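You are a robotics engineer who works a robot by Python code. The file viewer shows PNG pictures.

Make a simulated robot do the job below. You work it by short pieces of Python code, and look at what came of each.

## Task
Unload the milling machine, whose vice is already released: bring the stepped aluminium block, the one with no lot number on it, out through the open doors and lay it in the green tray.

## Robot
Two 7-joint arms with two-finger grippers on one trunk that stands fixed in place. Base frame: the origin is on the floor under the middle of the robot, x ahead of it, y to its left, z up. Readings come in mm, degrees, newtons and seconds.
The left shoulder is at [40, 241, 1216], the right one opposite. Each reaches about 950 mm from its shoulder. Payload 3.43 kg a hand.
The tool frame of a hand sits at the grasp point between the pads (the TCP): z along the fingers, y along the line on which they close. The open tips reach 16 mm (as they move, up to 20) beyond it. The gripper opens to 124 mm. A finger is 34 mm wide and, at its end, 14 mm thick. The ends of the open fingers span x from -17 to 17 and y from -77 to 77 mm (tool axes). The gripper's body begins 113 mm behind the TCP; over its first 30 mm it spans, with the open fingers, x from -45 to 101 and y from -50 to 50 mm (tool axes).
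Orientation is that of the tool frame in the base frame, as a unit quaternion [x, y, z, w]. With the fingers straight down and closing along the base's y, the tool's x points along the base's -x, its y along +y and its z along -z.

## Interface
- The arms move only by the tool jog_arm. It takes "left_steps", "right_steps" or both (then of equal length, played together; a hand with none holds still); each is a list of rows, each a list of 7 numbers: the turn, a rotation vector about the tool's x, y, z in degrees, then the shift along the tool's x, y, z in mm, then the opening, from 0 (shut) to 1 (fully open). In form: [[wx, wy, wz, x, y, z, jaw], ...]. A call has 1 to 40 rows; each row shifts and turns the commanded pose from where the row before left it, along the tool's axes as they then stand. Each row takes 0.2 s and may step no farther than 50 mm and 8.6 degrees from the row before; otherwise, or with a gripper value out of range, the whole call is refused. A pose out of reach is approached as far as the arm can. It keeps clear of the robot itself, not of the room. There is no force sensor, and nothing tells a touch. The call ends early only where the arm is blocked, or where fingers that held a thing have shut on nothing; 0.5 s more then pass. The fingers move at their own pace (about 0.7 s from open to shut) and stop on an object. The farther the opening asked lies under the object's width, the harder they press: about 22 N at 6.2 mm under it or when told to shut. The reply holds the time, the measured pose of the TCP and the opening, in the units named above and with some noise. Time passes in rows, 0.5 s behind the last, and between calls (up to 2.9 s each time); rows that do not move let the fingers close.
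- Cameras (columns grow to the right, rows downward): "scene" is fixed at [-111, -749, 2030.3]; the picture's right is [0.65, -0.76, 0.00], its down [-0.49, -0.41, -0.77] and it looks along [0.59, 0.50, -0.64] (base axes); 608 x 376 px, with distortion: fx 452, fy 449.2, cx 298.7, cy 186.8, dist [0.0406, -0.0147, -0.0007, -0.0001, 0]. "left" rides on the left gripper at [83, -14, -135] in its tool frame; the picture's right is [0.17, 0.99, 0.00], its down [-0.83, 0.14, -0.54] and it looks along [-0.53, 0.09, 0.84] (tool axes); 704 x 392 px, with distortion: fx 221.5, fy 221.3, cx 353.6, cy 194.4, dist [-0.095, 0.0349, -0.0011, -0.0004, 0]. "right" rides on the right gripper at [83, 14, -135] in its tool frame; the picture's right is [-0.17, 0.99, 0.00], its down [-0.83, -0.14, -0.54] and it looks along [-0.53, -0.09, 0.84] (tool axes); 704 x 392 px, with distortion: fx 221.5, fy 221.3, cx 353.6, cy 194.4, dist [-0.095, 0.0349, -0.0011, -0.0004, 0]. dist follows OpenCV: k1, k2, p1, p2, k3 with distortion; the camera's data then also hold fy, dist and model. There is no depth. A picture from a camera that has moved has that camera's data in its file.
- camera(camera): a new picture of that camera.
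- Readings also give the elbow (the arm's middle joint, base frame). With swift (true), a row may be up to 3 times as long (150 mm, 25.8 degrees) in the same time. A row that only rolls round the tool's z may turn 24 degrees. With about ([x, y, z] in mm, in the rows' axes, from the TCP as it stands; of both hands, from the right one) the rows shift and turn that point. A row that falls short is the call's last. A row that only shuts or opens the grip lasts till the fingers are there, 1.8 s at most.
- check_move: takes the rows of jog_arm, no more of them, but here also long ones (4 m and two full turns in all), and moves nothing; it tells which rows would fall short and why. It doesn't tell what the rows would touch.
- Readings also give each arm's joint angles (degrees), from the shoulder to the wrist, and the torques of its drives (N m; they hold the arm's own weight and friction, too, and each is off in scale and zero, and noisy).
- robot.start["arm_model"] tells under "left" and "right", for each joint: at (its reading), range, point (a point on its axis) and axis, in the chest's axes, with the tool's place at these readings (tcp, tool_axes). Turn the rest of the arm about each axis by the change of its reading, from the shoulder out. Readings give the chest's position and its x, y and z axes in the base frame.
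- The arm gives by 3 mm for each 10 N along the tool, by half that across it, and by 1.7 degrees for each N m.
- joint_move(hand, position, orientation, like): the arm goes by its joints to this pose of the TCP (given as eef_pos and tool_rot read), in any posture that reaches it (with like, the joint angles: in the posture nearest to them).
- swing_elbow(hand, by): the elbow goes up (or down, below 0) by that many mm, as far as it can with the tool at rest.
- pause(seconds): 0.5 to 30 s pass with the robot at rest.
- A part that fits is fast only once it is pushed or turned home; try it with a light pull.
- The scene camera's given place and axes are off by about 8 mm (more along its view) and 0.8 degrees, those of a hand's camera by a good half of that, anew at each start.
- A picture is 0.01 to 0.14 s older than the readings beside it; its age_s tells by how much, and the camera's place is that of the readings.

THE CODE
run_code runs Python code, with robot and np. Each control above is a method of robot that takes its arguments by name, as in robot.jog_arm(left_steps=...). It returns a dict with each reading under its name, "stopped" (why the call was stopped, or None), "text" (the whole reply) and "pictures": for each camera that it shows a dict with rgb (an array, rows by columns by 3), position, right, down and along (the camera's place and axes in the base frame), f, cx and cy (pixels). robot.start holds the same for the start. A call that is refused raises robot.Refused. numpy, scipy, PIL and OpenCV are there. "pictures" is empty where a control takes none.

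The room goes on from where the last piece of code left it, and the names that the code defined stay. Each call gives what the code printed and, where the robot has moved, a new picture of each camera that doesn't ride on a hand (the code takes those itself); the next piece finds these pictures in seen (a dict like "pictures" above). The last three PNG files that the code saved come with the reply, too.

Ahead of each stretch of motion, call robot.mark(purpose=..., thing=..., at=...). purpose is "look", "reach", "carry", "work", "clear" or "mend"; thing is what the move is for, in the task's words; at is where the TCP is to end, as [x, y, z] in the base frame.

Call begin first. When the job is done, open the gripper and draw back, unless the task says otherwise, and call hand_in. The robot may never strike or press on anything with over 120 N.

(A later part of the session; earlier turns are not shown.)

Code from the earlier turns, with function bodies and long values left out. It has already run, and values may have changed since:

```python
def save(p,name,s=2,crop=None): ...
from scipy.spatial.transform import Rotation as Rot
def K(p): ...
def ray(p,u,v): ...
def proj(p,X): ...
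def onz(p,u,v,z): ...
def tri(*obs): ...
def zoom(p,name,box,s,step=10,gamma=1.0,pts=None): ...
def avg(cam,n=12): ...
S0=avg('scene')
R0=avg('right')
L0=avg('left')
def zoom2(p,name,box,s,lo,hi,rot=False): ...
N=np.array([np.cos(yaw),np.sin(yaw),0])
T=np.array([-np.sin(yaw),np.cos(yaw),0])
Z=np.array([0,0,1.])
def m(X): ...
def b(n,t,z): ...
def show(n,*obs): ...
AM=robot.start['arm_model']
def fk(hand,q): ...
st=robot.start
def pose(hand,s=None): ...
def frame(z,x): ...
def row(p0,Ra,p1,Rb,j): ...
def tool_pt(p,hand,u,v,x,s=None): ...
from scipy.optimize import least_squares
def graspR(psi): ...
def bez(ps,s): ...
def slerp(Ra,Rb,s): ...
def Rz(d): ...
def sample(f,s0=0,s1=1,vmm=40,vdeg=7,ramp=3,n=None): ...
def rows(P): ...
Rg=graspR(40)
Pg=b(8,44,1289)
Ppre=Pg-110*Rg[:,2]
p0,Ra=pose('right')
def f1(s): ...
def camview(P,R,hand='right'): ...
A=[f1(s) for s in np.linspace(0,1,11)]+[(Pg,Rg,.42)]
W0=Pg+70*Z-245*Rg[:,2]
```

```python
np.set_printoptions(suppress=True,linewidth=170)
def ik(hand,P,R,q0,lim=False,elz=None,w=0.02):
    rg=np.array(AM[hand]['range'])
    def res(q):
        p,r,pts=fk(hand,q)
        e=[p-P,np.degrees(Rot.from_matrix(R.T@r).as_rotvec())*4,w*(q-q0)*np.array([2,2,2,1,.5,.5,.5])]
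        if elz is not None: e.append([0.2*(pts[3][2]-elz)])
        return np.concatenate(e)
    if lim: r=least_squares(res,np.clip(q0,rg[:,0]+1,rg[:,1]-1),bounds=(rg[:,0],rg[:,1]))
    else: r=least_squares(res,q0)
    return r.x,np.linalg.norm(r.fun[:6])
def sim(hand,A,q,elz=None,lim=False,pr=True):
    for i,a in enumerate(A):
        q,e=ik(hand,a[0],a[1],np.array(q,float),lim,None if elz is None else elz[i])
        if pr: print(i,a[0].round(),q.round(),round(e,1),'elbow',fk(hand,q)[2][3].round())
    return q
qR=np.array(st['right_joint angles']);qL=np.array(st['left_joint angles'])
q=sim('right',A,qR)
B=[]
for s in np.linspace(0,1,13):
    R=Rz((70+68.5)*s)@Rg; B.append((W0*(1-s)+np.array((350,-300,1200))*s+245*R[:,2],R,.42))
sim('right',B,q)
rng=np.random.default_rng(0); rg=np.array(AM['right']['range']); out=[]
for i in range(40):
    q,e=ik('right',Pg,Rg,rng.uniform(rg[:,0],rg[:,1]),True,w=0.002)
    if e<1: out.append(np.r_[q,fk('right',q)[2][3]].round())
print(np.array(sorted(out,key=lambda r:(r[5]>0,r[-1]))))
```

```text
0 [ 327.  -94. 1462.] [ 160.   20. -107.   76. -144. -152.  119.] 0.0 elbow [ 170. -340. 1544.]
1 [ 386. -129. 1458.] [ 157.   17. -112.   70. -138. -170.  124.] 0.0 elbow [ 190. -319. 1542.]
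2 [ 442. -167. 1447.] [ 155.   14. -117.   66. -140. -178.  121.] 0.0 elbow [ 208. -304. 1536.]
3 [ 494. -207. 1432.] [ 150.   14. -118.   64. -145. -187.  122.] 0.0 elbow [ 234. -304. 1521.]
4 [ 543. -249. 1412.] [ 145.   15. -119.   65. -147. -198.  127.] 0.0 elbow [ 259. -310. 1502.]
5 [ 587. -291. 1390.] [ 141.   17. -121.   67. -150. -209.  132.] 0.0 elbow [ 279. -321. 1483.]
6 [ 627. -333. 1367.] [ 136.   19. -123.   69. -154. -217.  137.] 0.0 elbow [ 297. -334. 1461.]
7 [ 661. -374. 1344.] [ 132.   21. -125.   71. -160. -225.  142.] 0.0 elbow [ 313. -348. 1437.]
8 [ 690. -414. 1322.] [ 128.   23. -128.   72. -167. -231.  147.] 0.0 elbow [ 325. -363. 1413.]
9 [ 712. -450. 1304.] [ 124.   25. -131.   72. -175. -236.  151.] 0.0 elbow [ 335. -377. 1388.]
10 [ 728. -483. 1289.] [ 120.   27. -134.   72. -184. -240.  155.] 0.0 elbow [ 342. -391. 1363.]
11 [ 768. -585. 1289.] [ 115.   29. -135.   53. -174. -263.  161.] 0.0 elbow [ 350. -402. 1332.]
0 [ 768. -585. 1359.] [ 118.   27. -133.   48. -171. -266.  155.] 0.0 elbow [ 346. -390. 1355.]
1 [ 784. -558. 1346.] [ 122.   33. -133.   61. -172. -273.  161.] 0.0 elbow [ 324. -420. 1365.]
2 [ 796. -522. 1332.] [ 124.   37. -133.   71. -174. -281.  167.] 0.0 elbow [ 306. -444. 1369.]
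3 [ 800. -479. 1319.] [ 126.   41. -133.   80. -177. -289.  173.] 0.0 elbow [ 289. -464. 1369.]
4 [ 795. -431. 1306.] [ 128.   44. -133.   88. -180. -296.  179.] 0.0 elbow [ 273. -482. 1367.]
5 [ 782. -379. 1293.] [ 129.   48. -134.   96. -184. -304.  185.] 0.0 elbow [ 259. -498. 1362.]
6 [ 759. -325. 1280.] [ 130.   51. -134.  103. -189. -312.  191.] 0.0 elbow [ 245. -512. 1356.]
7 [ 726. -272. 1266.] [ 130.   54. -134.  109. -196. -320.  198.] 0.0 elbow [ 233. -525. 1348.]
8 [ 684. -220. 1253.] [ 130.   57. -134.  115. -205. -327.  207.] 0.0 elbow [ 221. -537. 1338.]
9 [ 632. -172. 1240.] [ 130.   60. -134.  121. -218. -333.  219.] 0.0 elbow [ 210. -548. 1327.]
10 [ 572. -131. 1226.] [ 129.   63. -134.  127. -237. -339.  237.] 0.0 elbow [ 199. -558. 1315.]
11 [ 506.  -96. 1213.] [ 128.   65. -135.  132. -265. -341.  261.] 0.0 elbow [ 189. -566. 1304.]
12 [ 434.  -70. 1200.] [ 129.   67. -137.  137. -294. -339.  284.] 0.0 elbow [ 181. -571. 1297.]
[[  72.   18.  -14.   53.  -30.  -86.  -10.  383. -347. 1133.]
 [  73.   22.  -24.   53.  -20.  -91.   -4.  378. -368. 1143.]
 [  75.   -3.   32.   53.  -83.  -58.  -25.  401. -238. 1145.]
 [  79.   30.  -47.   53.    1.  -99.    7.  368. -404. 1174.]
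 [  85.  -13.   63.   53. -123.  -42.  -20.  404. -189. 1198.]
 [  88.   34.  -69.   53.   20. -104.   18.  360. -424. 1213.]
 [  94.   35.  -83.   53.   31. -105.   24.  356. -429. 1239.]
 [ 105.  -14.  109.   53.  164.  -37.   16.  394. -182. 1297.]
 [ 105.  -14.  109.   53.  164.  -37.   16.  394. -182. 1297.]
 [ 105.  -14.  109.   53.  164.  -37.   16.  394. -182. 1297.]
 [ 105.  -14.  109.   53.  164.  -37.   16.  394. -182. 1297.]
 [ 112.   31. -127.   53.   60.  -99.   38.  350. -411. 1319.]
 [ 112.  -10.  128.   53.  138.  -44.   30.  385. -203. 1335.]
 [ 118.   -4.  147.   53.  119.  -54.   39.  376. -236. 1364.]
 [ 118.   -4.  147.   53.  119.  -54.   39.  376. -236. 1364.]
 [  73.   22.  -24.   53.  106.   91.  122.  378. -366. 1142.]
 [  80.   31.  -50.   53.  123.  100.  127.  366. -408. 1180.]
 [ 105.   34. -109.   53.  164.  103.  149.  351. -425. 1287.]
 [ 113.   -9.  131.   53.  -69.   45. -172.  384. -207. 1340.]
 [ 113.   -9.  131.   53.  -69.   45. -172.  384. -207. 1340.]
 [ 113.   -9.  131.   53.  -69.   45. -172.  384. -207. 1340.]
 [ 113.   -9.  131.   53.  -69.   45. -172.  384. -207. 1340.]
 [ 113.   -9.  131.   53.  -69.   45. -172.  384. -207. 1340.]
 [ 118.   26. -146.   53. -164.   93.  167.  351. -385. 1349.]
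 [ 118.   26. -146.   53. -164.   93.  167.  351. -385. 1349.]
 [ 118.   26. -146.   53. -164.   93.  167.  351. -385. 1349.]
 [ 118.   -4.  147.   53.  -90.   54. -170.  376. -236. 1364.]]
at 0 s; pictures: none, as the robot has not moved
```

```python
Ws=p0-245*Ra[:,2]; We=Ppre-245*Rg[:,2]
rv=Rot.from_matrix(Rg@Ra.T).as_rotvec()
def mk(bulge,pitch):
    def f(s):
        R=Rot.from_rotvec(-T*np.radians(pitch)*4*s*(1-s)).as_matrix()@slerp(Ra,Rg,s)
        W=Ws*(1-s)+We*s+4*s*(1-s)*np.array(bulge)
        return W+245*R[:,2],R,1-(1-52/124)*s
    return f
for bl,pt in [((0,0,0),0),(-40*T,8),(-40*T+20*Z,12)]:
    f1=mk(bl,pt); A=[f1(s) for s in np.linspace(0,1,11)]+[(Pg,Rg,.42)]
    print(bl,pt); q=sim('right',A,qR,lim=True); print([m(a[0]).round().tolist() for a in A])
    print(robot.check_move(right_steps=rows(A+B))['text'])
sim('right',B,q,lim=True)
```

```text
(0, 0, 0) 0
0 [ 327.  -94. 1462.] [ 160.   20. -107.   76. -144. -152.  119.] 0.0 elbow [ 170. -340. 1544.]
1 [ 368. -147. 1423.] [ 157.   24. -109.   83. -152. -155.  116.] 0.0 elbow [ 186. -362. 1530.]
2 [ 408. -200. 1390.] [ 154.   27. -111.   87. -162. -158.  113.] 0.0 elbow [ 202. -381. 1514.]
3 [ 450. -250. 1363.] [ 151.   27. -116.   87. -164. -164.  112.] 20.0 elbow [ 217. -382. 1505.]
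4 [ 491. -297. 1342.] [ 151.   20. -130.   78. -164. -164.  100.] 65.0 elbow [ 229. -346. 1512.]
5 [ 532. -341. 1325.] [ 145.   10. -145.   60. -164. -164.   86.] 104.7 elbow [ 269. -290. 1498.]
6 [ 573. -380. 1312.] [ 139.    9. -147.   48. -164. -164.   79.] 142.9 elbow [ 301. -281. 1471.]
7 [ 613. -414. 1303.] [ 130.    8. -147.   28. -164. -164.   67.] 187.9 elbow [ 336. -275. 1431.]
8 [ 653. -443. 1297.] [ 120.    6. -147.    2. -164. -164.   48.] 229.7 elbow [ 370. -261. 1376.]
9 [ 691. -466. 1293.] [ 120.    6. -147.    2. -164. -164.   47.] 275.9 elbow [ 372. -264. 1372.]
10 [ 728. -483. 1289.] [ 119.    6. -147.    2. -164. -164.   47.] 323.4 elbow [ 373. -264. 1370.]
11 [ 768. -585. 1289.] [ 120.   13. -147.    2. -164. -164.   41.] 369.9 elbow [ 367. -306. 1370.]
[[-614.0, 265.0, 1462.0], [-553.0, 238.0, 1423.0], [-492.0, 211.0, 1390.0], [-432.0, 187.0, 1363.0], [-373.0, 165.0, 1342.0], [-316.0, 146.0, 1325.0], [-261.0, 131.0, 1312.0], [-210.0, 120.0, 1304.0], [-161.0, 114.0, 1297.0], [-117.0, 112.0, 1293.0], [-76.0, 115.0, 1289.0], [8.0, 44.0, 1289.0]]
right hand would fall short: row 3, 4, 5, 6, 7, 8, 9, 10, 11, 12, 13, 14, 15, 16, 17, 18, 19, 20, 21, 22, 23, 24 (row 3: joint 5, 6 at its end (1 is at the shoulder); short by 30.0 mm and 4.0 degrees; another posture of the arm reaches the last pose)
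[-19.08635041 -35.15268451  -0.        ] 8
0 [ 327.  -94. 1462.] [ 160.   20. -107.   76. -144. -152.  119.] 0.0 elbow [ 170. -340. 1544.]
1 [ 371. -166. 1424.] [ 158.   26. -109.   84. -155. -156.  116.] 0.0 elbow [ 180. -375. 1527.]
2 [ 414. -232. 1396.] [ 153.   31. -109.   90. -164. -163.  117.] 0.0 elbow [ 198. -404. 1504.]
3 [ 456. -291. 1374.] [ 156.   27. -123.   85. -164. -164.  107.] 48.7 elbow [ 194. -386. 1516.]
4 [ 495. -343. 1357.] [ 154.   19. -137.   73. -164. -164.   95.] 96.9 elbow [ 216. -343. 1521.]
5 [ 533. -387. 1344.] [ 147.   12. -147.   57. -164. -164.   84.] 135.5 elbow [ 259. -304. 1503.]
6 [ 571. -422. 1333.] [ 141.   12. -147.   45. -164. -164.   78.] 176.1 elbow [ 290. -301. 1478.]
7 [ 608. -449. 1323.] [ 124.    8. -147.    2. -164. -164.   48.] 212.6 elbow [ 359. -274. 1395.]
8 [ 646. -468. 1313.] [ 122.    8. -147.    2. -164. -164.   48.] 248.4 elbow [ 363. -274. 1387.]
9 [ 685. -479. 1302.] [ 121.    7. -147.    2. -164. -164.   47.] 285.7 elbow [ 368. -271. 1378.]
10 [ 728. -483. 1289.] [ 119.    6. -147.    2. -164. -164.   47.] 323.4 elbow [ 373. -264. 1370.]
11 [ 768. -585. 1289.] [ 120.   13. -147.    2. -164. -164.   41.] 369.9 elbow [ 367. -306. 1370.]
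[[-614.0, 265.0, 1462.0], [-541.0, 223.0, 1424.0], [-471.0, 186.0, 1396.0], [-407.0, 153.0, 1374.0], [-347.0, 126.0, 1357.0], [-293.0, 106.0, 1344.0], [-243.0, 93.0, 1333.0], [-198.0, 87.0, 1323.0], [-155.0, 88.0, 1313.0], [-115.0, 98.0, 1302.0], [-76.0, 115.0, 1289.0], [8.0, 44.0, 1289.0]]
right hand would fall short: row 3, 4, 5, 6, 7, 8, 9, 10, 11, 12, 13, 14, 15, 16, 17, 18, 19, 20, 21, 22, 23, 24 (row 3: joint 5, 6 at its end (1 is at the shoulder); short by 70.0 mm and 9.0 degrees; another posture of the arm reaches the last pose)
[-19.08635041 -35.15268451  20.        ] 12
0 [ 327.  -94. 1462.] [ 160.   20. -107.   76. -144. -152.  119.] 0.0 elbow [ 170. -340. 1544.]
1 [ 377. -169. 1433.] [ 158.   25. -109.   83. -154. -158.  116.] 0.0 elbow [ 180. -371. 1529.]
2 [ 423. -237. 1412.] [ 155.   29. -111.   87. -164. -164.  115.] 4.2 elbow [ 192. -395. 1513.]
3 [ 466. -297. 1397.] [ 158.   24. -127.   79. -164. -164.  102.] 57.3 elbow [ 189. -365. 1527.]
4 [ 506. -349. 1385.] [ 154.   15. -142.   64. -164. -164.   89.] 103.4 elbow [ 220. -315. 1527.]
5 [ 542. -392. 1374.] [ 147.   11. -147.   51. -164. -164.   81.] 141.9 elbow [ 257. -297. 1506.]
6 [ 577. -426. 1363.] [ 140.   11. -147.   37. -164. -164.   73.] 183.5 elbow [ 291. -294. 1478.]
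7 [ 612. -452. 1350.] [ 126.    7. -147.    2. -164. -164.   48.] 218.7 elbow [ 351. -273. 1409.]
8 [ 648. -469. 1334.] [ 124.    8. -147.    2. -164. -164.   48.] 254.0 elbow [ 358. -274. 1397.]
9 [ 686. -480. 1314.] [ 122.    7. -147.    2. -164. -164.   47.] 288.9 elbow [ 365. -270. 1384.]
10 [ 728. -483. 1289.] [ 119.    6. -147.    2. -164. -164.   47.] 323.4 elbow [ 373. -264. 1370.]
11 [ 768. -585. 1289.] [ 120.   13. -147.    2. -164. -164.   41.] 369.9 elbow [ 367. -306. 1370.]
[[-614.0, 265.0, 1462.0], [-535.0, 223.0, 1433.0], [-461.0, 186.0, 1412.0], [-395.0, 153.0, 1397.0], [-335.0, 126.0, 1385.0], [-282.0, 106.0, 1374.0], [-235.0, 93.0, 1363.0], [-193.0, 87.0, 1350.0], [-153.0, 88.0, 1334.0], [-114.0, 98.0, 1314.0], [-76.0, 115.0, 1289.0], [8.0, 44.0, 1289.0]]
right hand would fall short: row 2, 3, 4, 5, 6, 7, 8, 9, 10, 11, 12, 13, 14, 15, 16, 17, 18, 19, 20, 21, 22, 23, 24 (row 2: joint 5, 6 at its end (1 is at the shoulder); short by 7.0 mm and 1.0 degrees; another posture of the arm reaches the last pose)
0 [ 768. -585. 1359.] [ 125.   13. -147.    2. -164. -164.   36.] 367.8 elbow [ 352. -305. 1399.]
1 [ 784. -558. 1346.] [ 125.   11. -147.    2. -164. -164.   29.] 371.6 elbow [ 353. -293. 1400.]
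2 [ 796. -522. 1332.] [ 125.    8. -147.    2. -164. -164.   22.] 374.0 elbow [ 355. -277. 1401.]
3 [ 800. -479. 1319.] [  94.    8. -147.    2. -154.   46. -172.] 127.5 elbow [ 406. -274. 1216.]
4 [ 795. -431. 1306.] [  94.    5. -147.    2. -151.   40. -172.] 153.4 elbow [ 407. -258. 1215.]
5 [ 782. -379. 1293.] [  94.    3. -147.    2. -146.   30. -172.] 186.9 elbow [ 408. -247. 1217.]
6 [ 759. -325. 1280.] [ 106.   20. -147.    2. -143.  -65. -128.] 185.9 elbow [ 384. -353. 1285.]
7 [ 726. -272. 1266.] [ 101.   22. -147.    2. -117.  -81. -141.] 194.6 elbow [ 386. -361. 1254.]
8 [ 684. -220. 1253.] [  98.   20. -147.    2. -103.  -96. -142.] 203.6 elbow [ 390. -354. 1235.]
9 [ 632. -172. 1240.] [  95.   18. -147.    2.  -91. -112. -139.] 214.8 elbow [ 395. -339. 1220.]
10 [ 572. -131. 1226.] [  93.   15. -147.    2.  -79. -128. -133.] 229.1 elbow [ 400. -319. 1206.]
11 [ 506.  -96. 1213.] [  91.   11. -147.    2.  -65. -146. -123.] 247.1 elbow [ 403. -294. 1192.]
12 [ 434.  -70. 1200.] [  87.    6.  -93.    2. -102. -164. -108.] 269.3 elbow [ 407. -251. 1197.]
at 0 s; pictures: scene
```

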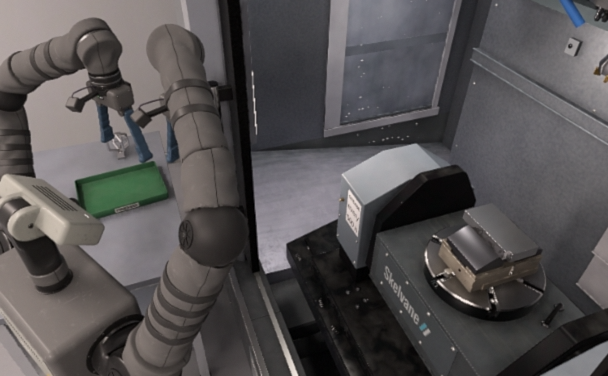

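```python
def f0(s): return bez([p0,p0+np.array([200,-110,0]),Ppre-110*Rg[:,2]+40*Z,Ppre],s),slerp(Ra,Rg,s),1
Rv=slerp(Ra,Rg,0.72); Pv=b(-130,135,1385)
c=camview(Pv,Rv); print('cam',m(c['position']),proj(c,[b(0,75,1300),b(0,-75,1300)]).round().tolist(),'wrist',m(Pv-245*Rv[:,2]))
for elz in [1200,1280,1360,1430]:
    qv,e=ik('right',Pv,Rv,np.array([94,35,-83,53,31,-105,24.]),True,elz=elz,w=0.002)
    print('== elbow',elz,qv.round(),e.round(2))
    for s in np.linspace(0,1,9):
        P,R,pts=fk('right',qR*(1-s)+qv*s); print(P.round(),m(P).round(),R[:,2].round(2),'el',pts[3].round())
    C=[(Pv*(1-s)+Ppre*s,slerp(Rv,Rg,s),1) for s in np.linspace(0,1,4)]+[(Pg,Rg,1)]
    sim('right',C+B[::2],qv,lim=True)
```

```text
cam [-281.2  161.7 1426.3] [[374.0, 158.0], [330.0, 77.0]] wrist [-292.1  286.5 1488.9]
== elbow 1200 [  87.   -1.   -0.   59.  -17. -127.   -9.] 2.09
[ 327.  -94. 1460.] [-614.  265. 1460.] [ 0.  0. -1.] el [ 170. -342. 1544.]
[ 247.  -23. 1473.] [-718.  290. 1473.] [-0.36  0.16 -0.92] el [ 217. -324. 1526.]
[ 171.   -8. 1527.] [-792.  266. 1527.] [-0.71  0.16 -0.68] el [ 260. -307. 1502.]
[ 134.  -53. 1608.] [-803.  209. 1608.] [-0.94 -0.01 -0.34] el [ 300. -292. 1470.]
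[ 164. -145. 1683.] [-733.  142. 1683.] [-0.95 -0.31 -0.01] el [ 335. -278. 1432.]
[ 262. -259. 1716.] [-592.   89. 1716.] [-0.73 -0.65  0.2 ] el [ 364. -266. 1387.]
[ 408. -363. 1677.] [-414.   68. 1677.] [-0.36 -0.91  0.19] el [ 386. -254. 1338.]
[ 564. -429. 1560.] [-246.   84. 1560.] [ 0.02 -1.   -0.05] el [ 401. -244. 1284.]
[ 689. -439. 1384.] [-131.  135. 1384.] [ 0.29 -0.86 -0.42] el [ 408. -234. 1227.]
0 [ 690. -439. 1385.] [  88.   -1.   -0.   58.  -17. -127.   -9.] 0.0 elbow [ 407. -234. 1231.]
1 [ 703. -454. 1353.] [  78.   -0.   -1.   66.  -26. -115.  -16.] 0.0 elbow [ 405. -240. 1172.]
2 [ 715. -468. 1321.] [  70.    1.   -2.   70.  -35. -103.  -19.] 0.0 elbow [ 395. -249. 1120.]
3 [ 728. -483. 1289.] [ 63.   3.  -2.  72. -44. -91. -20.] 0.0 elbow [ 380. -261. 1076.]
4 [ 768. -585. 1289.] [ 71.  11.   1.  53. -46. -78. -17.] 0.0 elbow [ 390. -312. 1126.]
5 [ 768. -585. 1359.] [ 80.  11.   0.  48. -46. -78. -20.] 0.0 elbow [ 400. -310. 1180.]
6 [ 796. -522. 1332.] [ 67.  12.   1.  71. -22. -69. -42.] 0.0 elbow [ 383. -316. 1103.]
7 [ 795. -431. 1306.] [ 57.  13.   1.  88.   6. -68. -59.] 0.0 elbow [ 358. -322. 1048.]
8 [ 759. -325. 1280.] [ 49.  13.   2. 103.  34. -72. -69.] 0.0 elbow [ 328. -328. 1002.]
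9 [ 684. -220. 1253.] [ 40.  14.   3. 115.  60. -78. -75.] 0.0 elbow [ 293. -333.  964.]
10 [ 572. -131. 1226.] [ 32.  15.   3. 127.  86. -84. -78.] 0.0 elbow [ 253. -338.  930.]
11 [ 434.  -70. 1200.] [ 23.  15.   4. 137. 111. -89. -80.] 0.0 elbow [ 205. -341.  902.]
== elbow 1280 [  97.   20.  -48.   58.   60. -159.   38.] 0.0
[ 327.  -94. 1460.] [-614.  265. 1460.] [ 0.  0. -1.] el [ 170. -342. 1544.]
[ 250.  -46. 1479.] [-704.  270. 1479.] [-0.44  0.19 -0.88] el [ 211. -341. 1525.]
[ 192.  -48. 1548.] [-754.  241. 1548.] [-0.82  0.2  -0.54] el [ 248. -340. 1501.]
[ 184. -102. 1637.] [-736.  190. 1637.] [-0.99  0.02 -0.12] el [ 282. -340. 1473.]
[ 239. -194. 1706.] [-643.  135. 1706.] [-0.92 -0.29  0.25] el [ 313. -340. 1441.]
[ 348. -300. 1722.] [-497.   94. 1722.] [-0.64 -0.64  0.42] el [ 339. -341. 1405.]
[ 482. -391. 1665.] [-336.   78. 1665.] [-0.26 -0.91  0.33] el [ 360. -342. 1366.]
[ 606. -441. 1544.] [-203.   93. 1544.] [ 0.09 -1.    0.01] el [ 376. -344. 1324.]
[ 690. -439. 1385.] [-130.  135. 1385.] [ 0.29 -0.86 -0.42] el [ 387. -346. 1280.]
0 [ 690. -439. 1385.] [  97.   20.  -48.   58.   60. -159.   38.] 0.0 elbow [ 387. -346. 1280.]
1 [ 703. -454. 1353.] [  91.   24.  -51.   66.   48. -149.   31.] 0.0 elbow [ 384. -371. 1238.]
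2 [ 715. -468. 1321.] [  85.   28.  -54.   70.   35. -138.   26.] 0.0 elbow [ 376. -392. 1202.]
3 [ 728. -483. 1289.] [  79.   31.  -57.   72.   22. -128.   23.] 0.0 elbow [ 365. -408. 1171.]
4 [ 768. -585. 1289.] [  83.   32.  -57.   53.   10. -102.   12.] 0.0 elbow [ 364. -415. 1192.]
5 [ 768. -585. 1359.] [ 90.  29. -56.  48.   9. -99.   5.] 0.0 elbow [ 372. -399. 1232.]
6 [ 796. -522. 1332.] [ 83.  40. -56.  71.  18. -88.  -1.] 0.0 elbow [ 338. -456. 1196.]
7 [ 795. -431. 1306.] [ 78.  48. -57.  88.  25. -73.  -7.] 0.0 elbow [ 304. -495. 1177.]
8 [ 759. -325. 1280.] [ 74.  55. -58. 103.  29. -55. -13.] 0.0 elbow [ 269. -526. 1167.]
9 [ 684. -220. 1253.] [ 71.  61. -60. 115.  34. -36. -22.] 0.0 elbow [ 235. -550. 1164.]
10 [ 572. -131. 1226.] [ 68.  67. -63. 127.  47. -17. -42.] 0.0 elbow [ 202. -568. 1166.]
11 [ 434.  -70. 1200.] [ 74.  73. -76. 137. -29.   8.  21.] 0.0 elbow [ 173. -583. 1185.]
== elbow 1360 [ 115.   26.  -90.   58.   93. -148.   49.] 0.0
[ 327.  -94. 1460.] [-614.  265. 1460.] [ 0.  0. -1.] el [ 170. -342. 1544.]
[ 247.  -50. 1486.] [-705.  266. 1486.] [-0.49  0.23 -0.84] el [ 200. -346. 1529.]
[ 197.  -51. 1572.] [-749.  240. 1572.] [-0.86  0.29 -0.43] el [ 228. -351. 1511.]
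[ 204. -104. 1677.] [-717.  198. 1677.] [-0.99  0.13  0.09] el [ 255. -355. 1491.]
[ 278. -198. 1754.] [-608.  150. 1754.] [-0.85 -0.18  0.5 ] el [ 279. -359. 1468.]
[ 398. -307. 1763.] [-450.  112. 1764.] [-0.51 -0.56  0.66] el [ 301. -364. 1444.]
[ 530. -399. 1691.] [-290.   94. 1691.] [-0.11 -0.86  0.5 ] el [ 320. -368. 1417.]
[ 636. -448. 1552.] [-173.  101. 1552.] [ 0.19 -0.98  0.09] el [ 336. -373. 1389.]
[ 690. -439. 1385.] [-130.  135. 1385.] [ 0.29 -0.86 -0.42] el [ 350. -377. 1360.]
0 [ 690. -439. 1385.] [ 115.   26.  -90.   58.   93. -148.   49.] 0.0 elbow [ 350. -377. 1360.]
1 [ 703. -454. 1353.] [ 111.   30.  -92.   66.   82. -143.   49.] 0.0 elbow [ 351. -400. 1331.]
2 [ 715. -468. 1321.] [ 106.   33.  -95.   70.   70. -138.   48.] 0.0 elbow [ 352. -416. 1303.]
3 [ 728. -483. 1289.] [ 102.   35.  -98.   72.   58. -132.   47.] 0.0 elbow [ 352. -427. 1275.]
4 [ 768. -585. 1289.] [ 101.   35. -100.   53.   42. -104.   30.] 0.0 elbow [ 352. -428. 1269.]
5 [ 768. -585. 1359.] [ 106.   33.  -98.   48.   42. -101.   22.] 0.0 elbow [ 354. -413. 1299.]
6 [ 796. -522. 1332.] [106.  44. -98.  71.  37. -87.  19.] 0.0 elbow [ 317. -472. 1290.]
7 [ 795. -431. 1306.] [106.  52. -99.  88.  31. -69.  15.] 0.0 elbow [ 283. -510. 1279.]
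8 [ 759. -325. 1280.] [ 105.   58. -100.  103.   23.  -50.   11.] 0.0 elbow [ 253. -537. 1267.]
9 [ 684. -220. 1253.] [ 104.   64. -101.  115.   13.  -31.   10.] 0.0 elbow [ 225. -557. 1255.]
10 [ 572. -131. 1226.] [ 101.   69. -101.  127.   -8.  -12.   17.] 0.0 elbow [ 199. -572. 1240.]
11 [ 434.  -70. 1200.] [ 94.  73. -97. 137.  23.   8. -29.] 0.0 elbow [ 175. -584. 1220.]
== elbow 1430 [ 131.   22. -126.   58.  108. -125.   44.] 0.0
[ 327.  -94. 1460.] [-614.  265. 1460.] [ 0.  0. -1.] el [ 170. -342. 1544.]
[ 246.  -43. 1490.] [-709.  271. 1490.] [-0.52  0.27 -0.81] el [ 192. -343. 1534.]
[ 203.  -33. 1589.] [-752.  260. 1589.] [-0.87  0.37 -0.33] el [ 212. -345. 1523.]
[ 229.  -75. 1709.] [-710.  235. 1709.] [-0.93  0.27  0.25] el [ 232. -346. 1510.]
[ 321. -165. 1793.] [-586.  200. 1793.] [-0.71 -0.03  0.7 ] el [ 251. -348. 1496.]
[ 451. -279. 1798.] [-417.  162. 1798.] [-0.33 -0.43  0.84] el [ 269. -350. 1481.]
[ 576. -383. 1712.] [-257.  130. 1712.] [ 0.05 -0.78  0.62] el [ 286. -351. 1465.]
[ 661. -443. 1559.] [-154.  118. 1559.] [ 0.28 -0.95  0.14] el [ 302. -353. 1448.]
[ 690. -439. 1385.] [-130.  135. 1385.] [ 0.29 -0.86 -0.42] el [ 316. -355. 1430.]
0 [ 690. -439. 1385.] [ 131.   22. -126.   58.  108. -125.   44.] 0.0 elbow [ 316. -355. 1430.]
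1 [ 703. -454. 1353.] [ 128.   25. -128.   66.   98. -123.   49.] 0.0 elbow [ 322. -372. 1412.]
2 [ 715. -468. 1321.] [ 124.   27. -130.   70.   88. -121.   53.] 0.0 elbow [ 331. -384. 1389.]
3 [ 728. -483. 1289.] [ 120.   28. -133.   72.   78. -121.   57.] 0.0 elbow [ 342. -392. 1362.]
4 [ 768. -585. 1289.] [ 115.   29. -135.   53.   65.  -97.   40.] 0.0 elbow [ 350. -401. 1333.]
5 [ 768. -585. 1359.] [ 119.   27. -134.   48.   66.  -94.   31.] 0.0 elbow [ 346. -390. 1356.]
6 [ 796. -522. 1332.] [ 125.   37. -134.   71.   51.  -79.   33.] 0.0 elbow [ 305. -442. 1372.]
7 [ 795. -431. 1306.] [ 128.   44. -135.   88.   35.  -63.   34.] 0.0 elbow [ 273. -480. 1371.]
8 [ 759. -325. 1280.] [ 131.   50. -136.  103.   15.  -48.   38.] 0.0 elbow [ 245. -510. 1361.]
9 [ 684. -220. 1253.] [ 131.   56. -136.  115.  -10.  -34.   47.] 0.0 elbow [ 221. -535. 1344.]
10 [ 572. -131. 1226.] [ 131.   62. -136.  127.  -48.  -23.   70.] 0.0 elbow [ 199. -555. 1321.]
11 [ 434.  -70. 1200.] [ 131.   66. -140.  137. -100.  -23.  114.] 0.0 elbow [ 182. -568. 1307.]
at 0 s; pictures: none, as the robot has not moved
```

```python
Rv=slerp(Ra,Rg,0.80); Pv=b(-135,130,1395)
c=camview(Pv,Rv); print('cam',m(c['position']),proj(c,[b(0,75,1300),b(0,-75,1300)]).round().tolist(),'wrist',m(Pv-245*Rv[:,2]))
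qv,e=ik('right',Pv,Rv,np.array([131,22,-126,58,108,-125,44.]),True,elz=1400,w=0.002); print(qv.round())
def qpath(x,s): return bez([qR,*x.reshape(4,7),qv],s)
ss=np.linspace(0,1,21)
def cost(x):
    Q=np.array([qpath(x,s) for s in ss]); F=[fk('right',q) for q in Q]
    P=np.array([f[0] for f in F]); W=np.array([f[2][5] for f in F])
    dR=np.array([np.degrees(Rot.from_matrix(a[1].T@d[1]).as_rotvec()) for a,d in zip(F[:-1],F[1:])])
    return np.r_[np.diff(P,axis=0).ravel(),0.5*np.diff(W,axis=0).ravel(),3*dR.ravel(),0.7*np.diff(Q,axis=0).ravel(),
      20*np.maximum(0,Q[:,5]+28),20*np.maximum(0,-152-Q[:,4]),20*np.maximum(0,-153-Q[:,5]),20*np.maximum(0,Q[:,6]-155),3*(Q[:,2]-(qR[2]*(1-ss)+qv[2]*ss)),20*np.maximum(0,Q[:,3]-125)]
x0=np.array([qR*(1-s)+qv*s for s in (.2,.4,.6,.8)]); x0[:,5]=-20
sol=least_squares(cost,x0.ravel(),max_nfev=40)
for s in np.linspace(0,1,15):
    q=qpath(sol.x,s);P,R,pts=fk('right',q); print(P.round(),m(P).round(),R[:,2].round(2),q.round(),'el',pts[3].round(),'wr',pts[5].round())
e0=p0-fk('right',qR)[0]; eR=fk('right',qR)[1].T@Ra
def f1(s):
    P,R,_=fk('right',qpath(sol.x,s)); return P+e0*(1-s),R@slerp(eR,np.eye(3),s),1-(1-70/124)*s
A=sample(f1,vmm=45,vdeg=8.3,ramp=2); print(len(A))
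print(robot.check_move(right_steps=rows(A))['text'])
```

```text
cam [-289.6  157.1 1420.9] [[394.0, 157.0], [357.0, 73.0]] wrist [-307.5  286.8 1470.3]
[ 125.   27. -111.   66.   98. -138.   50.]
[ 327.  -94. 1460.] [-614.  265. 1460.] [ 0.  0. -1.] [ 160.   20. -107.   77. -145. -151.  119.] el [ 170. -342. 1544.] wr [ 327.  -94. 1705.]
[ 345. -105. 1458.] [-592.  264. 1458.] [-0.2   0.27 -0.94] [ 153.   27. -107.   74. -142. -143.  107.] el [ 202. -383. 1513.] wr [ 394. -173. 1688.]
[ 362. -115. 1462.] [-573.  263. 1462.] [-0.39  0.52 -0.76] [ 146.   33. -107.   72. -135. -137.   97.] el [ 230. -418. 1476.] wr [ 458. -244. 1648.]
[ 381. -129. 1471.] [-550.  260. 1471.] [-0.54  0.69 -0.47] [ 138.   38. -108.   71. -125. -132.   87.] el [ 253. -444. 1436.] wr [ 514. -299. 1587.]
[ 404. -149. 1480.] [-521.  254. 1480.] [-0.63  0.76 -0.14] [ 130.   41. -108.   71. -113. -129.   78.] el [ 272. -461. 1397.] wr [ 558. -335. 1514.]
[ 428. -173. 1489.] [-487.  244. 1489.] [-0.66  0.72  0.2 ] [ 123.   43. -108.   72.  -99. -128.   71.] el [ 288. -471. 1361.] wr [ 590. -351. 1439.]
[ 455. -202. 1496.] [-450.  231. 1496.] [-0.62  0.59  0.51] [ 116.   44. -109.   74.  -82. -130.   65.] el [ 301. -473. 1331.] wr [ 608. -347. 1370.]
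[ 485. -236. 1501.] [-407.  216. 1501.] [-0.52  0.38  0.77] [ 111.   43. -109.   77.  -62. -134.   61.] el [ 312. -471. 1309.] wr [ 613. -328. 1314.]
[ 520. -273. 1504.] [-359.  200. 1504.] [-0.37  0.1   0.92] [ 108.   42. -110.   80.  -40. -139.   59.] el [ 320. -465. 1296.] wr [ 609. -299. 1277.]
[ 557. -311. 1500.] [-308.  185. 1500.] [-0.17 -0.18  0.97] [ 108.   41. -110.   84.  -17. -144.   60.] el [ 327. -457. 1295.] wr [ 599. -266. 1263.]
[ 595. -345. 1491.] [-258.  173. 1491.] [ 0.04 -0.45  0.89] [ 109.   39. -110.   87.    9. -149.   62.] el [ 331. -449. 1304.] wr [ 586. -235. 1272.]
[ 629. -376. 1475.] [-214.  162. 1475.] [ 0.22 -0.67  0.71] [ 112.   37. -110.   89.   34. -153.   65.] el [ 331. -439. 1323.] wr [ 575. -212. 1302.]
[ 653. -404. 1453.] [-179.  149. 1453.] [ 0.34 -0.84  0.43] [ 117.   35. -110.   87.   59. -153.   66.] el [ 327. -427. 1350.] wr [ 571. -198. 1348.]
[ 668. -427. 1425.] [-155.  135. 1425.] [ 0.36 -0.93  0.07] [ 122.   32. -110.   80.   81. -148.   63.] el [ 323. -411. 1378.] wr [ 580. -199. 1406.]
[ 683. -441. 1395.] [-135.  130. 1395.] [ 0.31 -0.9  -0.31] [ 125.   27. -111.   66.   98. -138.   50.] el [ 324. -385. 1400.] wr [ 607. -221. 1470.]
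39
every row is in reach
at 0 s; pictures: scene
```

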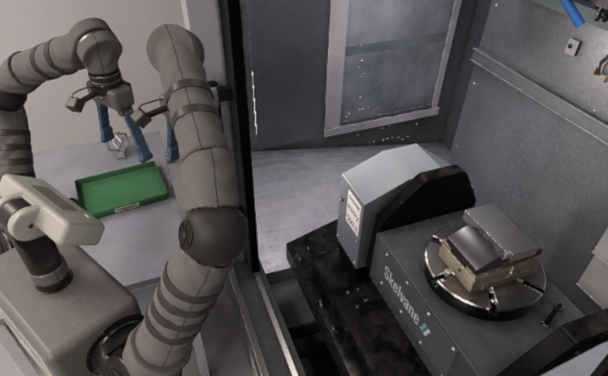

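```python
def cost(x,wW,wP,wR):
    Q=np.array([qpath(x,s) for s in ss]); F=[fk('right',q) for q in Q]
    P=np.array([f[0] for f in F]); W=np.array([f[2][5] for f in F]); E=np.array([f[2][3] for f in F])
    dR=np.array([np.degrees(Rot.from_matrix(a[1].T@d[1]).as_rotvec()) for a,d in zip(F[:-1],F[1:])])
    return np.r_[wP*np.diff(P,axis=0).ravel(),wW*np.diff(W,axis=0).ravel(),np.diff(E,axis=0).ravel(),wR*dR.ravel(),0.5*np.diff(Q,axis=0).ravel(),
      20*np.maximum(0,Q[:,5]+22),20*np.maximum(0,-152-Q[:,4]),20*np.maximum(0,-153-Q[:,5]),20*np.maximum(0,Q[:,6]-158),3*(Q[:,2]-(qR[2]*(1-ss)+qv[2]*ss)),20*np.maximum(0,Q[:,3]-125)]
sol2=least_squares(cost,x0.ravel(),max_nfev=60,args=(2.0,0.8,4))
for s in np.linspace(0,1,15):
    q=qpath(sol2.x,s);P,R,pts=fk('right',q); print(P.round(),m(P).round(),R[:,2].round(2),q.round(),'el',pts[3].round(),'wr',pts[5].round())
def f1(s):
    P,R,_=fk('right',qpath(sol2.x,s)); return P+e0*(1-s),R@slerp(eR,np.eye(3),s),1-(1-70/124)*s
A=sample(f1,vmm=45,vdeg=8.3,ramp=2); print(len(A))
r=robot.check_move(right_steps=rows(A));print(r['text'],r.keys())
```

```text
[ 327.  -94. 1460.] [-614.  265. 1460.] [ 0.  0. -1.] [ 160.   20. -107.   77. -145. -151.  119.] el [ 170. -342. 1544.] wr [ 327.  -94. 1705.]
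[ 323.  -39. 1459.] [-644.  312. 1459.] [-0.12  0.31 -0.94] [ 157.   23. -107.   78. -151. -126.  106.] el [ 184. -357. 1533.] wr [ 353. -115. 1690.]
[ 330.   17. 1485.] [-664.  365. 1484.] [-0.2   0.62 -0.76] [ 154.   25. -108.   80. -152. -103.   96.] el [ 198. -372. 1520.] wr [ 379. -135. 1670.]
[ 345.   57. 1532.] [-670.  406. 1532.] [-0.24  0.85 -0.47] [ 151.   28. -108.   81. -148.  -82.   84.] el [ 210. -386. 1507.] wr [ 403. -152. 1647.]
[ 369.   70. 1590.] [-655.  429. 1590.] [-0.23  0.96 -0.13] [ 149.   30. -109.   83. -137.  -66.   70.] el [ 222. -399. 1493.] wr [ 426. -167. 1622.]
[ 403.   58. 1644.] [-620.  435. 1644.] [-0.18  0.96  0.2 ] [ 146.   31. -110.   84. -120.  -56.   55.] el [ 234. -408. 1479.] wr [ 446. -178. 1597.]
[ 444.   29. 1688.] [-570.  429. 1688.] [-0.08  0.88  0.47] [ 143.   33. -110.   85.  -99.  -51.   39.] el [ 244. -414. 1467.] wr [ 465. -186. 1573.]
[ 491.  -17. 1723.] [-506.  411. 1722.] [0.04 0.71 0.7 ] [ 140.   33. -110.   85.  -74.  -52.   24.] el [ 255. -418. 1456.] wr [ 482. -192. 1551.]
[ 545.  -82. 1743.] [-428.  380. 1744.] [0.19 0.46 0.87] [ 138.   33. -110.   85.  -49.  -59.   12.] el [ 265. -419. 1445.] wr [ 498. -195. 1531.]
[ 603. -163. 1741.] [-339.  336. 1740.] [0.37 0.14 0.92] [ 135.   33. -110.   84.  -23.  -70.    5.] el [ 275. -417. 1436.] wr [ 513. -196. 1515.]
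[ 653. -250. 1706.] [-253.  284. 1706.] [ 0.51 -0.22  0.83] [ 133.   33. -110.   82.    2.  -84.    4.] el [ 285. -414. 1428.] wr [ 529. -197. 1502.]
[ 684. -329. 1645.] [-188.  229. 1645.] [ 0.57 -0.53  0.63] [ 131.   32. -110.   80.   25.  -99.   10.] el [ 295. -409. 1420.] wr [ 545. -198. 1491.]
[ 694. -389. 1571.] [-151.  181. 1571.] [ 0.54 -0.76  0.36] [ 129.   31. -110.   76.   47. -115.   22.] el [ 305. -402. 1413.] wr [ 563. -202. 1482.]
[ 691. -428. 1491.] [-134.  146. 1491.] [ 0.44 -0.89  0.06] [ 127.   29. -110.   72.   70. -128.   36.] el [ 314. -394. 1407.] wr [ 583. -208. 1476.]
[ 683. -441. 1395.] [-135.  130. 1395.] [ 0.31 -0.9  -0.31] [ 125.   27. -111.   66.   98. -138.   50.] el [ 324. -385. 1400.] wr [ 607. -221. 1470.]
38
right hand would fall short: row 26, 27, 28, 29, 30, 31, 32, 33, 34 (row 26: joint 2, 5 at its end (1 is at the shoulder); short by 25.0 mm and 6.0 degrees; another posture of the arm reaches the last pose) dict_keys(['stopped', 'text', 'right hand would fall short', 'pictures'])
at 0 s; pictures: scene
```

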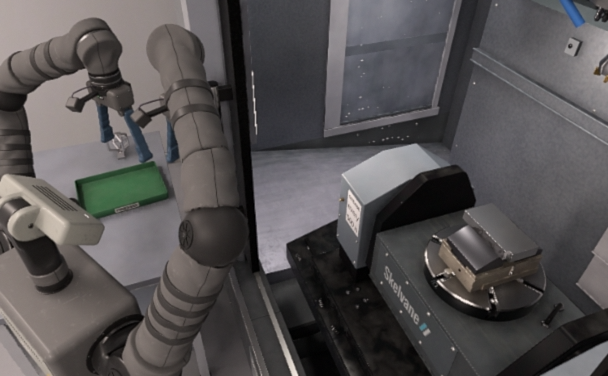

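```python
sols={}
for wW,wP in [(0.8,1.0),(1.1,1.0)]:
    so=least_squares(cost,x0.ravel(),max_nfev=50,args=(wW,wP,3)); sols[wW]=so.x
    for s in np.linspace(0,1,11):
        q=qpath(so.x,s);P,R,pts=fk('right',q); print(P.round(),m(P).round(),R[:,2].round(2),q.round(),'el',pts[3].round(),'wr',m(pts[5]).round(),'cam',(P+R@[100,14,-135]).round())
    def f1(s,x=so.x):
        P,R,_=fk('right',qpath(x,s)); return P+e0*(1-s),R@slerp(eR,np.eye(3),s),1-(1-70/124)*s
    A=sample(f1,vmm=45,vdeg=8.3,ramp=2); print(len(A),robot.check_move(right_steps=rows(A))['text'])
    AA=A[::2]+[A[-1],(Ppre,Rg,.5),(Pg,Rg,.5)]+B
    print(len(AA),robot.check_move(right_steps=rows(AA))['text'])
```

```text
[ 327.  -94. 1460.] [-614.  265. 1460.] [ 0.  0. -1.] [ 160.   20. -107.   77. -145. -151.  119.] el [ 170. -342. 1544.] wr [-614.  265. 1705.] cam [ 226.  -89. 1595.]
[ 327.  -90. 1470.] [-616.  269. 1470.] [-0.33  0.29 -0.9 ] [ 152.   24. -107.   71. -127. -152.  109.] el [ 212. -366. 1515.] wr [-511.  246. 1690.] cam [ 277. -149. 1620.]
[ 330.  -95. 1498.] [-611.  266. 1498.] [-0.63  0.48 -0.6 ] [ 143.   27. -108.   66. -107. -153.  102.] el [ 250. -384. 1481.] wr [-418.  236. 1646.] cam [ 338. -210. 1621.]
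[ 344. -115. 1536.] [-589.  255. 1536.] [-0.83  0.53 -0.19] [ 135.   30. -109.   64.  -85. -153.   95.] el [ 282. -397. 1444.] wr [-349.  237. 1581.] cam [ 399. -263. 1595.]
[ 372. -152. 1574.] [-546.  236. 1574.] [-0.87  0.42  0.26] [ 128.   31. -109.   66.  -62. -153.   88.] el [ 305. -406. 1411.] wr [-310.  248. 1509.] cam [ 450. -300. 1551.]
[ 419. -203. 1604.] [-480.  213. 1604.] [-0.75  0.17  0.64] [ 123.   32. -110.   70.  -38. -153.   81.] el [ 319. -411. 1385.] wr [-300.  265. 1446.] cam [ 486. -320. 1502.]
[ 485. -264. 1615.] [-394.  191. 1615.] [-0.47 -0.16  0.87] [ 120.   32. -110.   75.  -12. -153.   76.] el [ 327. -412. 1370.] wr [-311.  282. 1403.] cam [ 509. -327. 1461.]
[ 558. -325. 1598.] [-300.  173. 1598.] [-0.13 -0.5   0.86] [ 120.   32. -110.   79.   17. -153.   72.] el [ 329. -410. 1367.] wr [-331.  295. 1388.] cam [ 523. -328. 1433.]
[ 622. -379. 1549.] [-219.  155. 1549.] [ 0.16 -0.77  0.61] [ 121.   31. -110.   80.   47. -153.   70.] el [ 328. -405. 1376.] wr [-344.  303. 1399.] cam [ 529. -328. 1418.]
[ 661. -420. 1476.] [-165.  138. 1476.] [ 0.31 -0.93  0.18] [ 123.   29. -110.   76.   76. -149.   65.] el [ 324. -396. 1389.] wr [-340.  303. 1431.] cam [ 532. -330. 1414.]
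[ 683. -441. 1395.] [-135.  130. 1395.] [ 0.31 -0.9  -0.31] [ 125.   27. -111.   66.   98. -138.   50.] el [ 324. -385. 1400.] wr [-308.  287. 1470.] cam [ 545. -348. 1419.]
40 every row is in reach
36 every row is in reach
[ 327.  -94. 1460.] [-614.  265. 1460.] [ 0.  0. -1.] [ 160.   20. -107.   77. -145. -151.  119.] el [ 170. -342. 1544.] wr [-614.  265. 1705.] cam [ 226.  -89. 1595.]
[ 309.  -82. 1467.] [-635.  267. 1467.] [-0.36  0.25 -0.9 ] [ 153.   24. -107.   73. -125. -152.  109.] el [ 208. -361. 1519.] wr [-528.  255. 1687.] cam [ 265. -139. 1619.]
[ 298.  -81. 1499.] [-645.  263. 1499.] [-0.68  0.41 -0.61] [ 145.   26. -108.   70. -104. -152.  101.] el [ 242. -377. 1491.] wr [-451.  252. 1648.] cam [ 317. -192. 1624.]
[ 303.  -99. 1545.] [-632.  249. 1546.] [-0.87  0.44 -0.2 ] [ 139.   28. -109.   69.  -82. -153.   94.] el [ 271. -389. 1460.] wr [-392.  256. 1594.] cam [ 372. -240. 1607.]
[ 330. -137. 1596.] [-591.  229. 1596.] [-0.91  0.33  0.24] [ 133.   30. -109.   71.  -59. -153.   86.] el [ 292. -398. 1432.] wr [-356.  265. 1536.] cam [ 422. -277. 1573.]
[ 382. -193. 1637.] [-518.  205. 1637.] [-0.78  0.09  0.62] [ 128.   31. -110.   74.  -34. -153.   80.] el [ 307. -404. 1409.] wr [-340.  276. 1484.] cam [ 460. -301. 1534.]
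[ 456. -259. 1653.] [-422.  182. 1653.] [-0.5  -0.22  0.84] [ 125.   31. -110.   77.   -8. -153.   75.] el [ 316. -406. 1394.] wr [-340.  286. 1448.] cam [ 489. -315. 1497.]
[ 538. -327. 1633.] [-317.  161. 1633.] [-0.16 -0.53  0.83] [ 124.   31. -110.   79.   20. -153.   73.] el [ 320. -405. 1389.] wr [-345.  295. 1430.] cam [ 509. -323. 1467.]
[ 610. -386. 1576.] [-226.  144. 1576.] [ 0.13 -0.8   0.59] [ 124.   30. -110.   78.   49. -152.   70.] el [ 321. -400. 1391.] wr [-347.  300. 1432.] cam [ 522. -328. 1444.]
[ 656. -427. 1490.] [-166.  130. 1490.] [ 0.28 -0.94  0.17] [ 125.   29. -110.   74.   77. -148.   65.] el [ 322. -393. 1397.] wr [-337.  299. 1449.] cam [ 531. -333. 1428.]
[ 683. -441. 1395.] [-135.  130. 1395.] [ 0.31 -0.9  -0.31] [ 125.   27. -111.   66.   98. -138.   50.] el [ 324. -385. 1400.] wr [-308.  287. 1470.] cam [ 545. -348. 1419.]
40 every row is in reach
36 every row is in reach
at 0 s; pictures: scene
```

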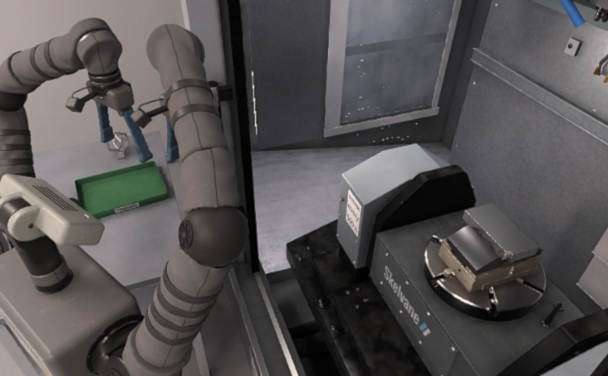

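```python
def f1(s,x=sols[0.8]):
    P,R,_=fk('right',qpath(x,s)); return P+e0*(1-s),R@slerp(eR,np.eye(3),s),1-(1-70/124)*s
A=sample(f1,vmm=45,vdeg=8.3,ramp=2)
robot.mark(purpose='reach',thing='stepped aluminium block',at=[float(x) for x in Pv])
st=robot.jog_arm(right_steps=rows(A)); print(st['text'])
def err(hand,P,R):
    p,r=pose(hand); print(hand,'err',(p-P).round(1),np.degrees(Rot.from_matrix(r@R.T).as_rotvec()).round(2))
err('right',*A[-1][:2])
R1=avg('right',8); S1=avg('scene',8); st1=st
save(R1,'r.png',2)
```

```text
time_s: 8.3
left_eef_pos: [307.2, 146.7, 1415.5]
left_tool_rot: [-0.043, 0.999, -0.001, 0.0]
left_finger_gap: 124.0
left_joint angles: [155.2, 33.2, -98.7, 92.9, -92.4, 148.2, -167.5]
left_joint torques: [10.14, -2.8, 4.58, -6.61, 0.04, 0.03, 0.01]
left_elbow: [180.7, 416.6, 1505.0]
right_eef_pos: [683.5, -440.8, 1393.9]
right_tool_rot: [-0.12, 0.8, -0.578, 0.112]
right_finger_gap: 69.8
right_joint angles: [86.5, 13.7, -27.4, 66.3, 19.0, -143.5, 9.8]
right_joint torques: [24.88, -0.55, 3.64, 4.36, -0.73, -0.27, -0.04]
right_elbow: [398.9, -312.1, 1219.8]
right joints allow a turn about the tool's z of: [200.0, -220.0]
chest position: [0.3, -0.5, 1214.7]
chest axes: [[1.0, 0.0, 0.0], [0.0, 1.0, 0.0], [0.0, 0.0, 1.0]]
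right err [ 0.1  0.5 -1.1] [ 0.04 -0.14  0.23]
at 8 s; pictures: scene, r.png
```

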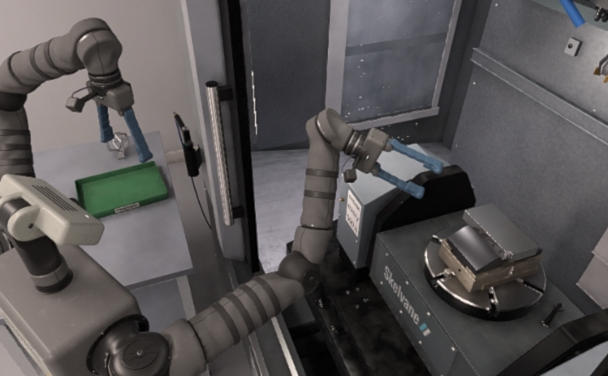

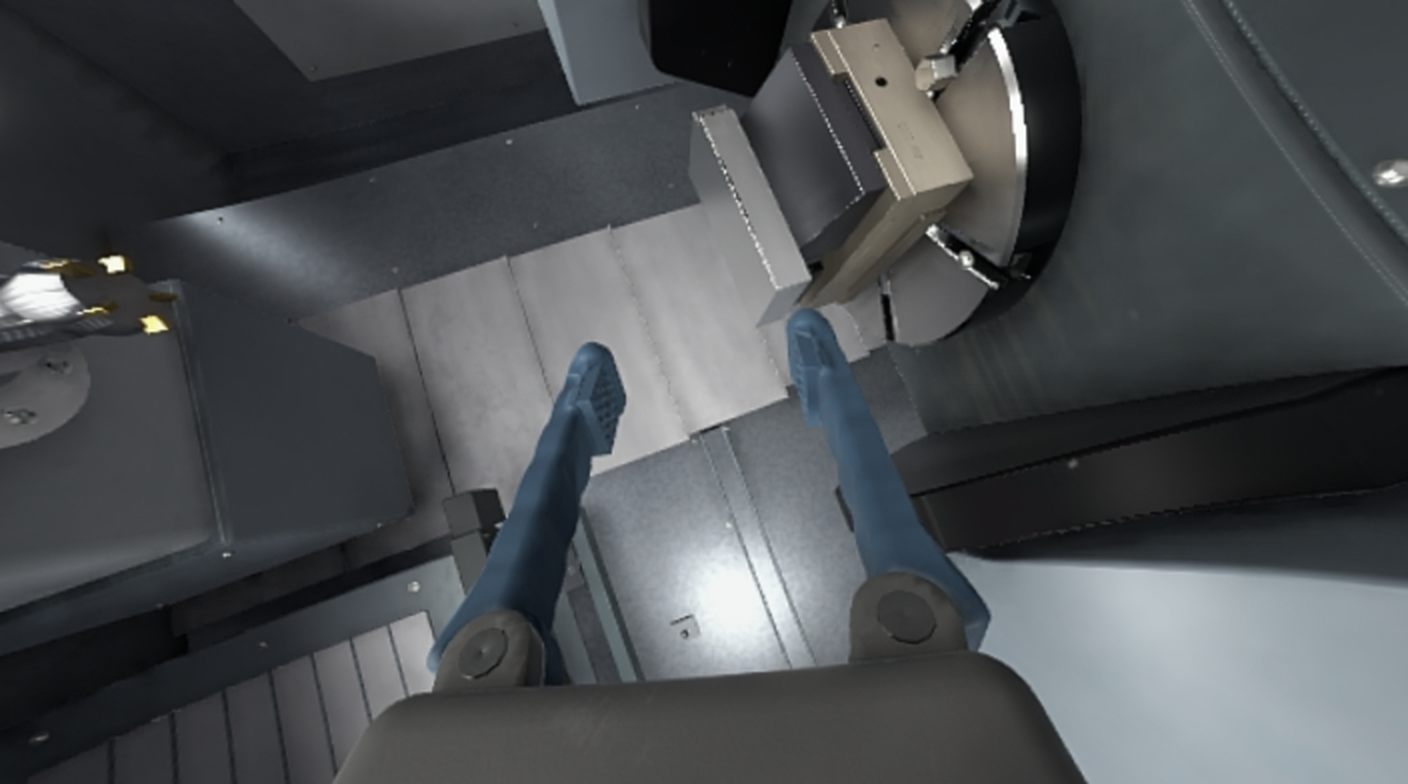

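```python
zoom(R1,'r.png',(335,0,495,175),7,gamma=0.7)
zoom(R1,'r2.png',(335,40,385,90),16,gamma=0.8)
zoom(R1,'r3.png',(365,105,445,175),14,gamma=0.7)
```

```text
at 8 s; pictures: r.png, r2.png, r3.png
```

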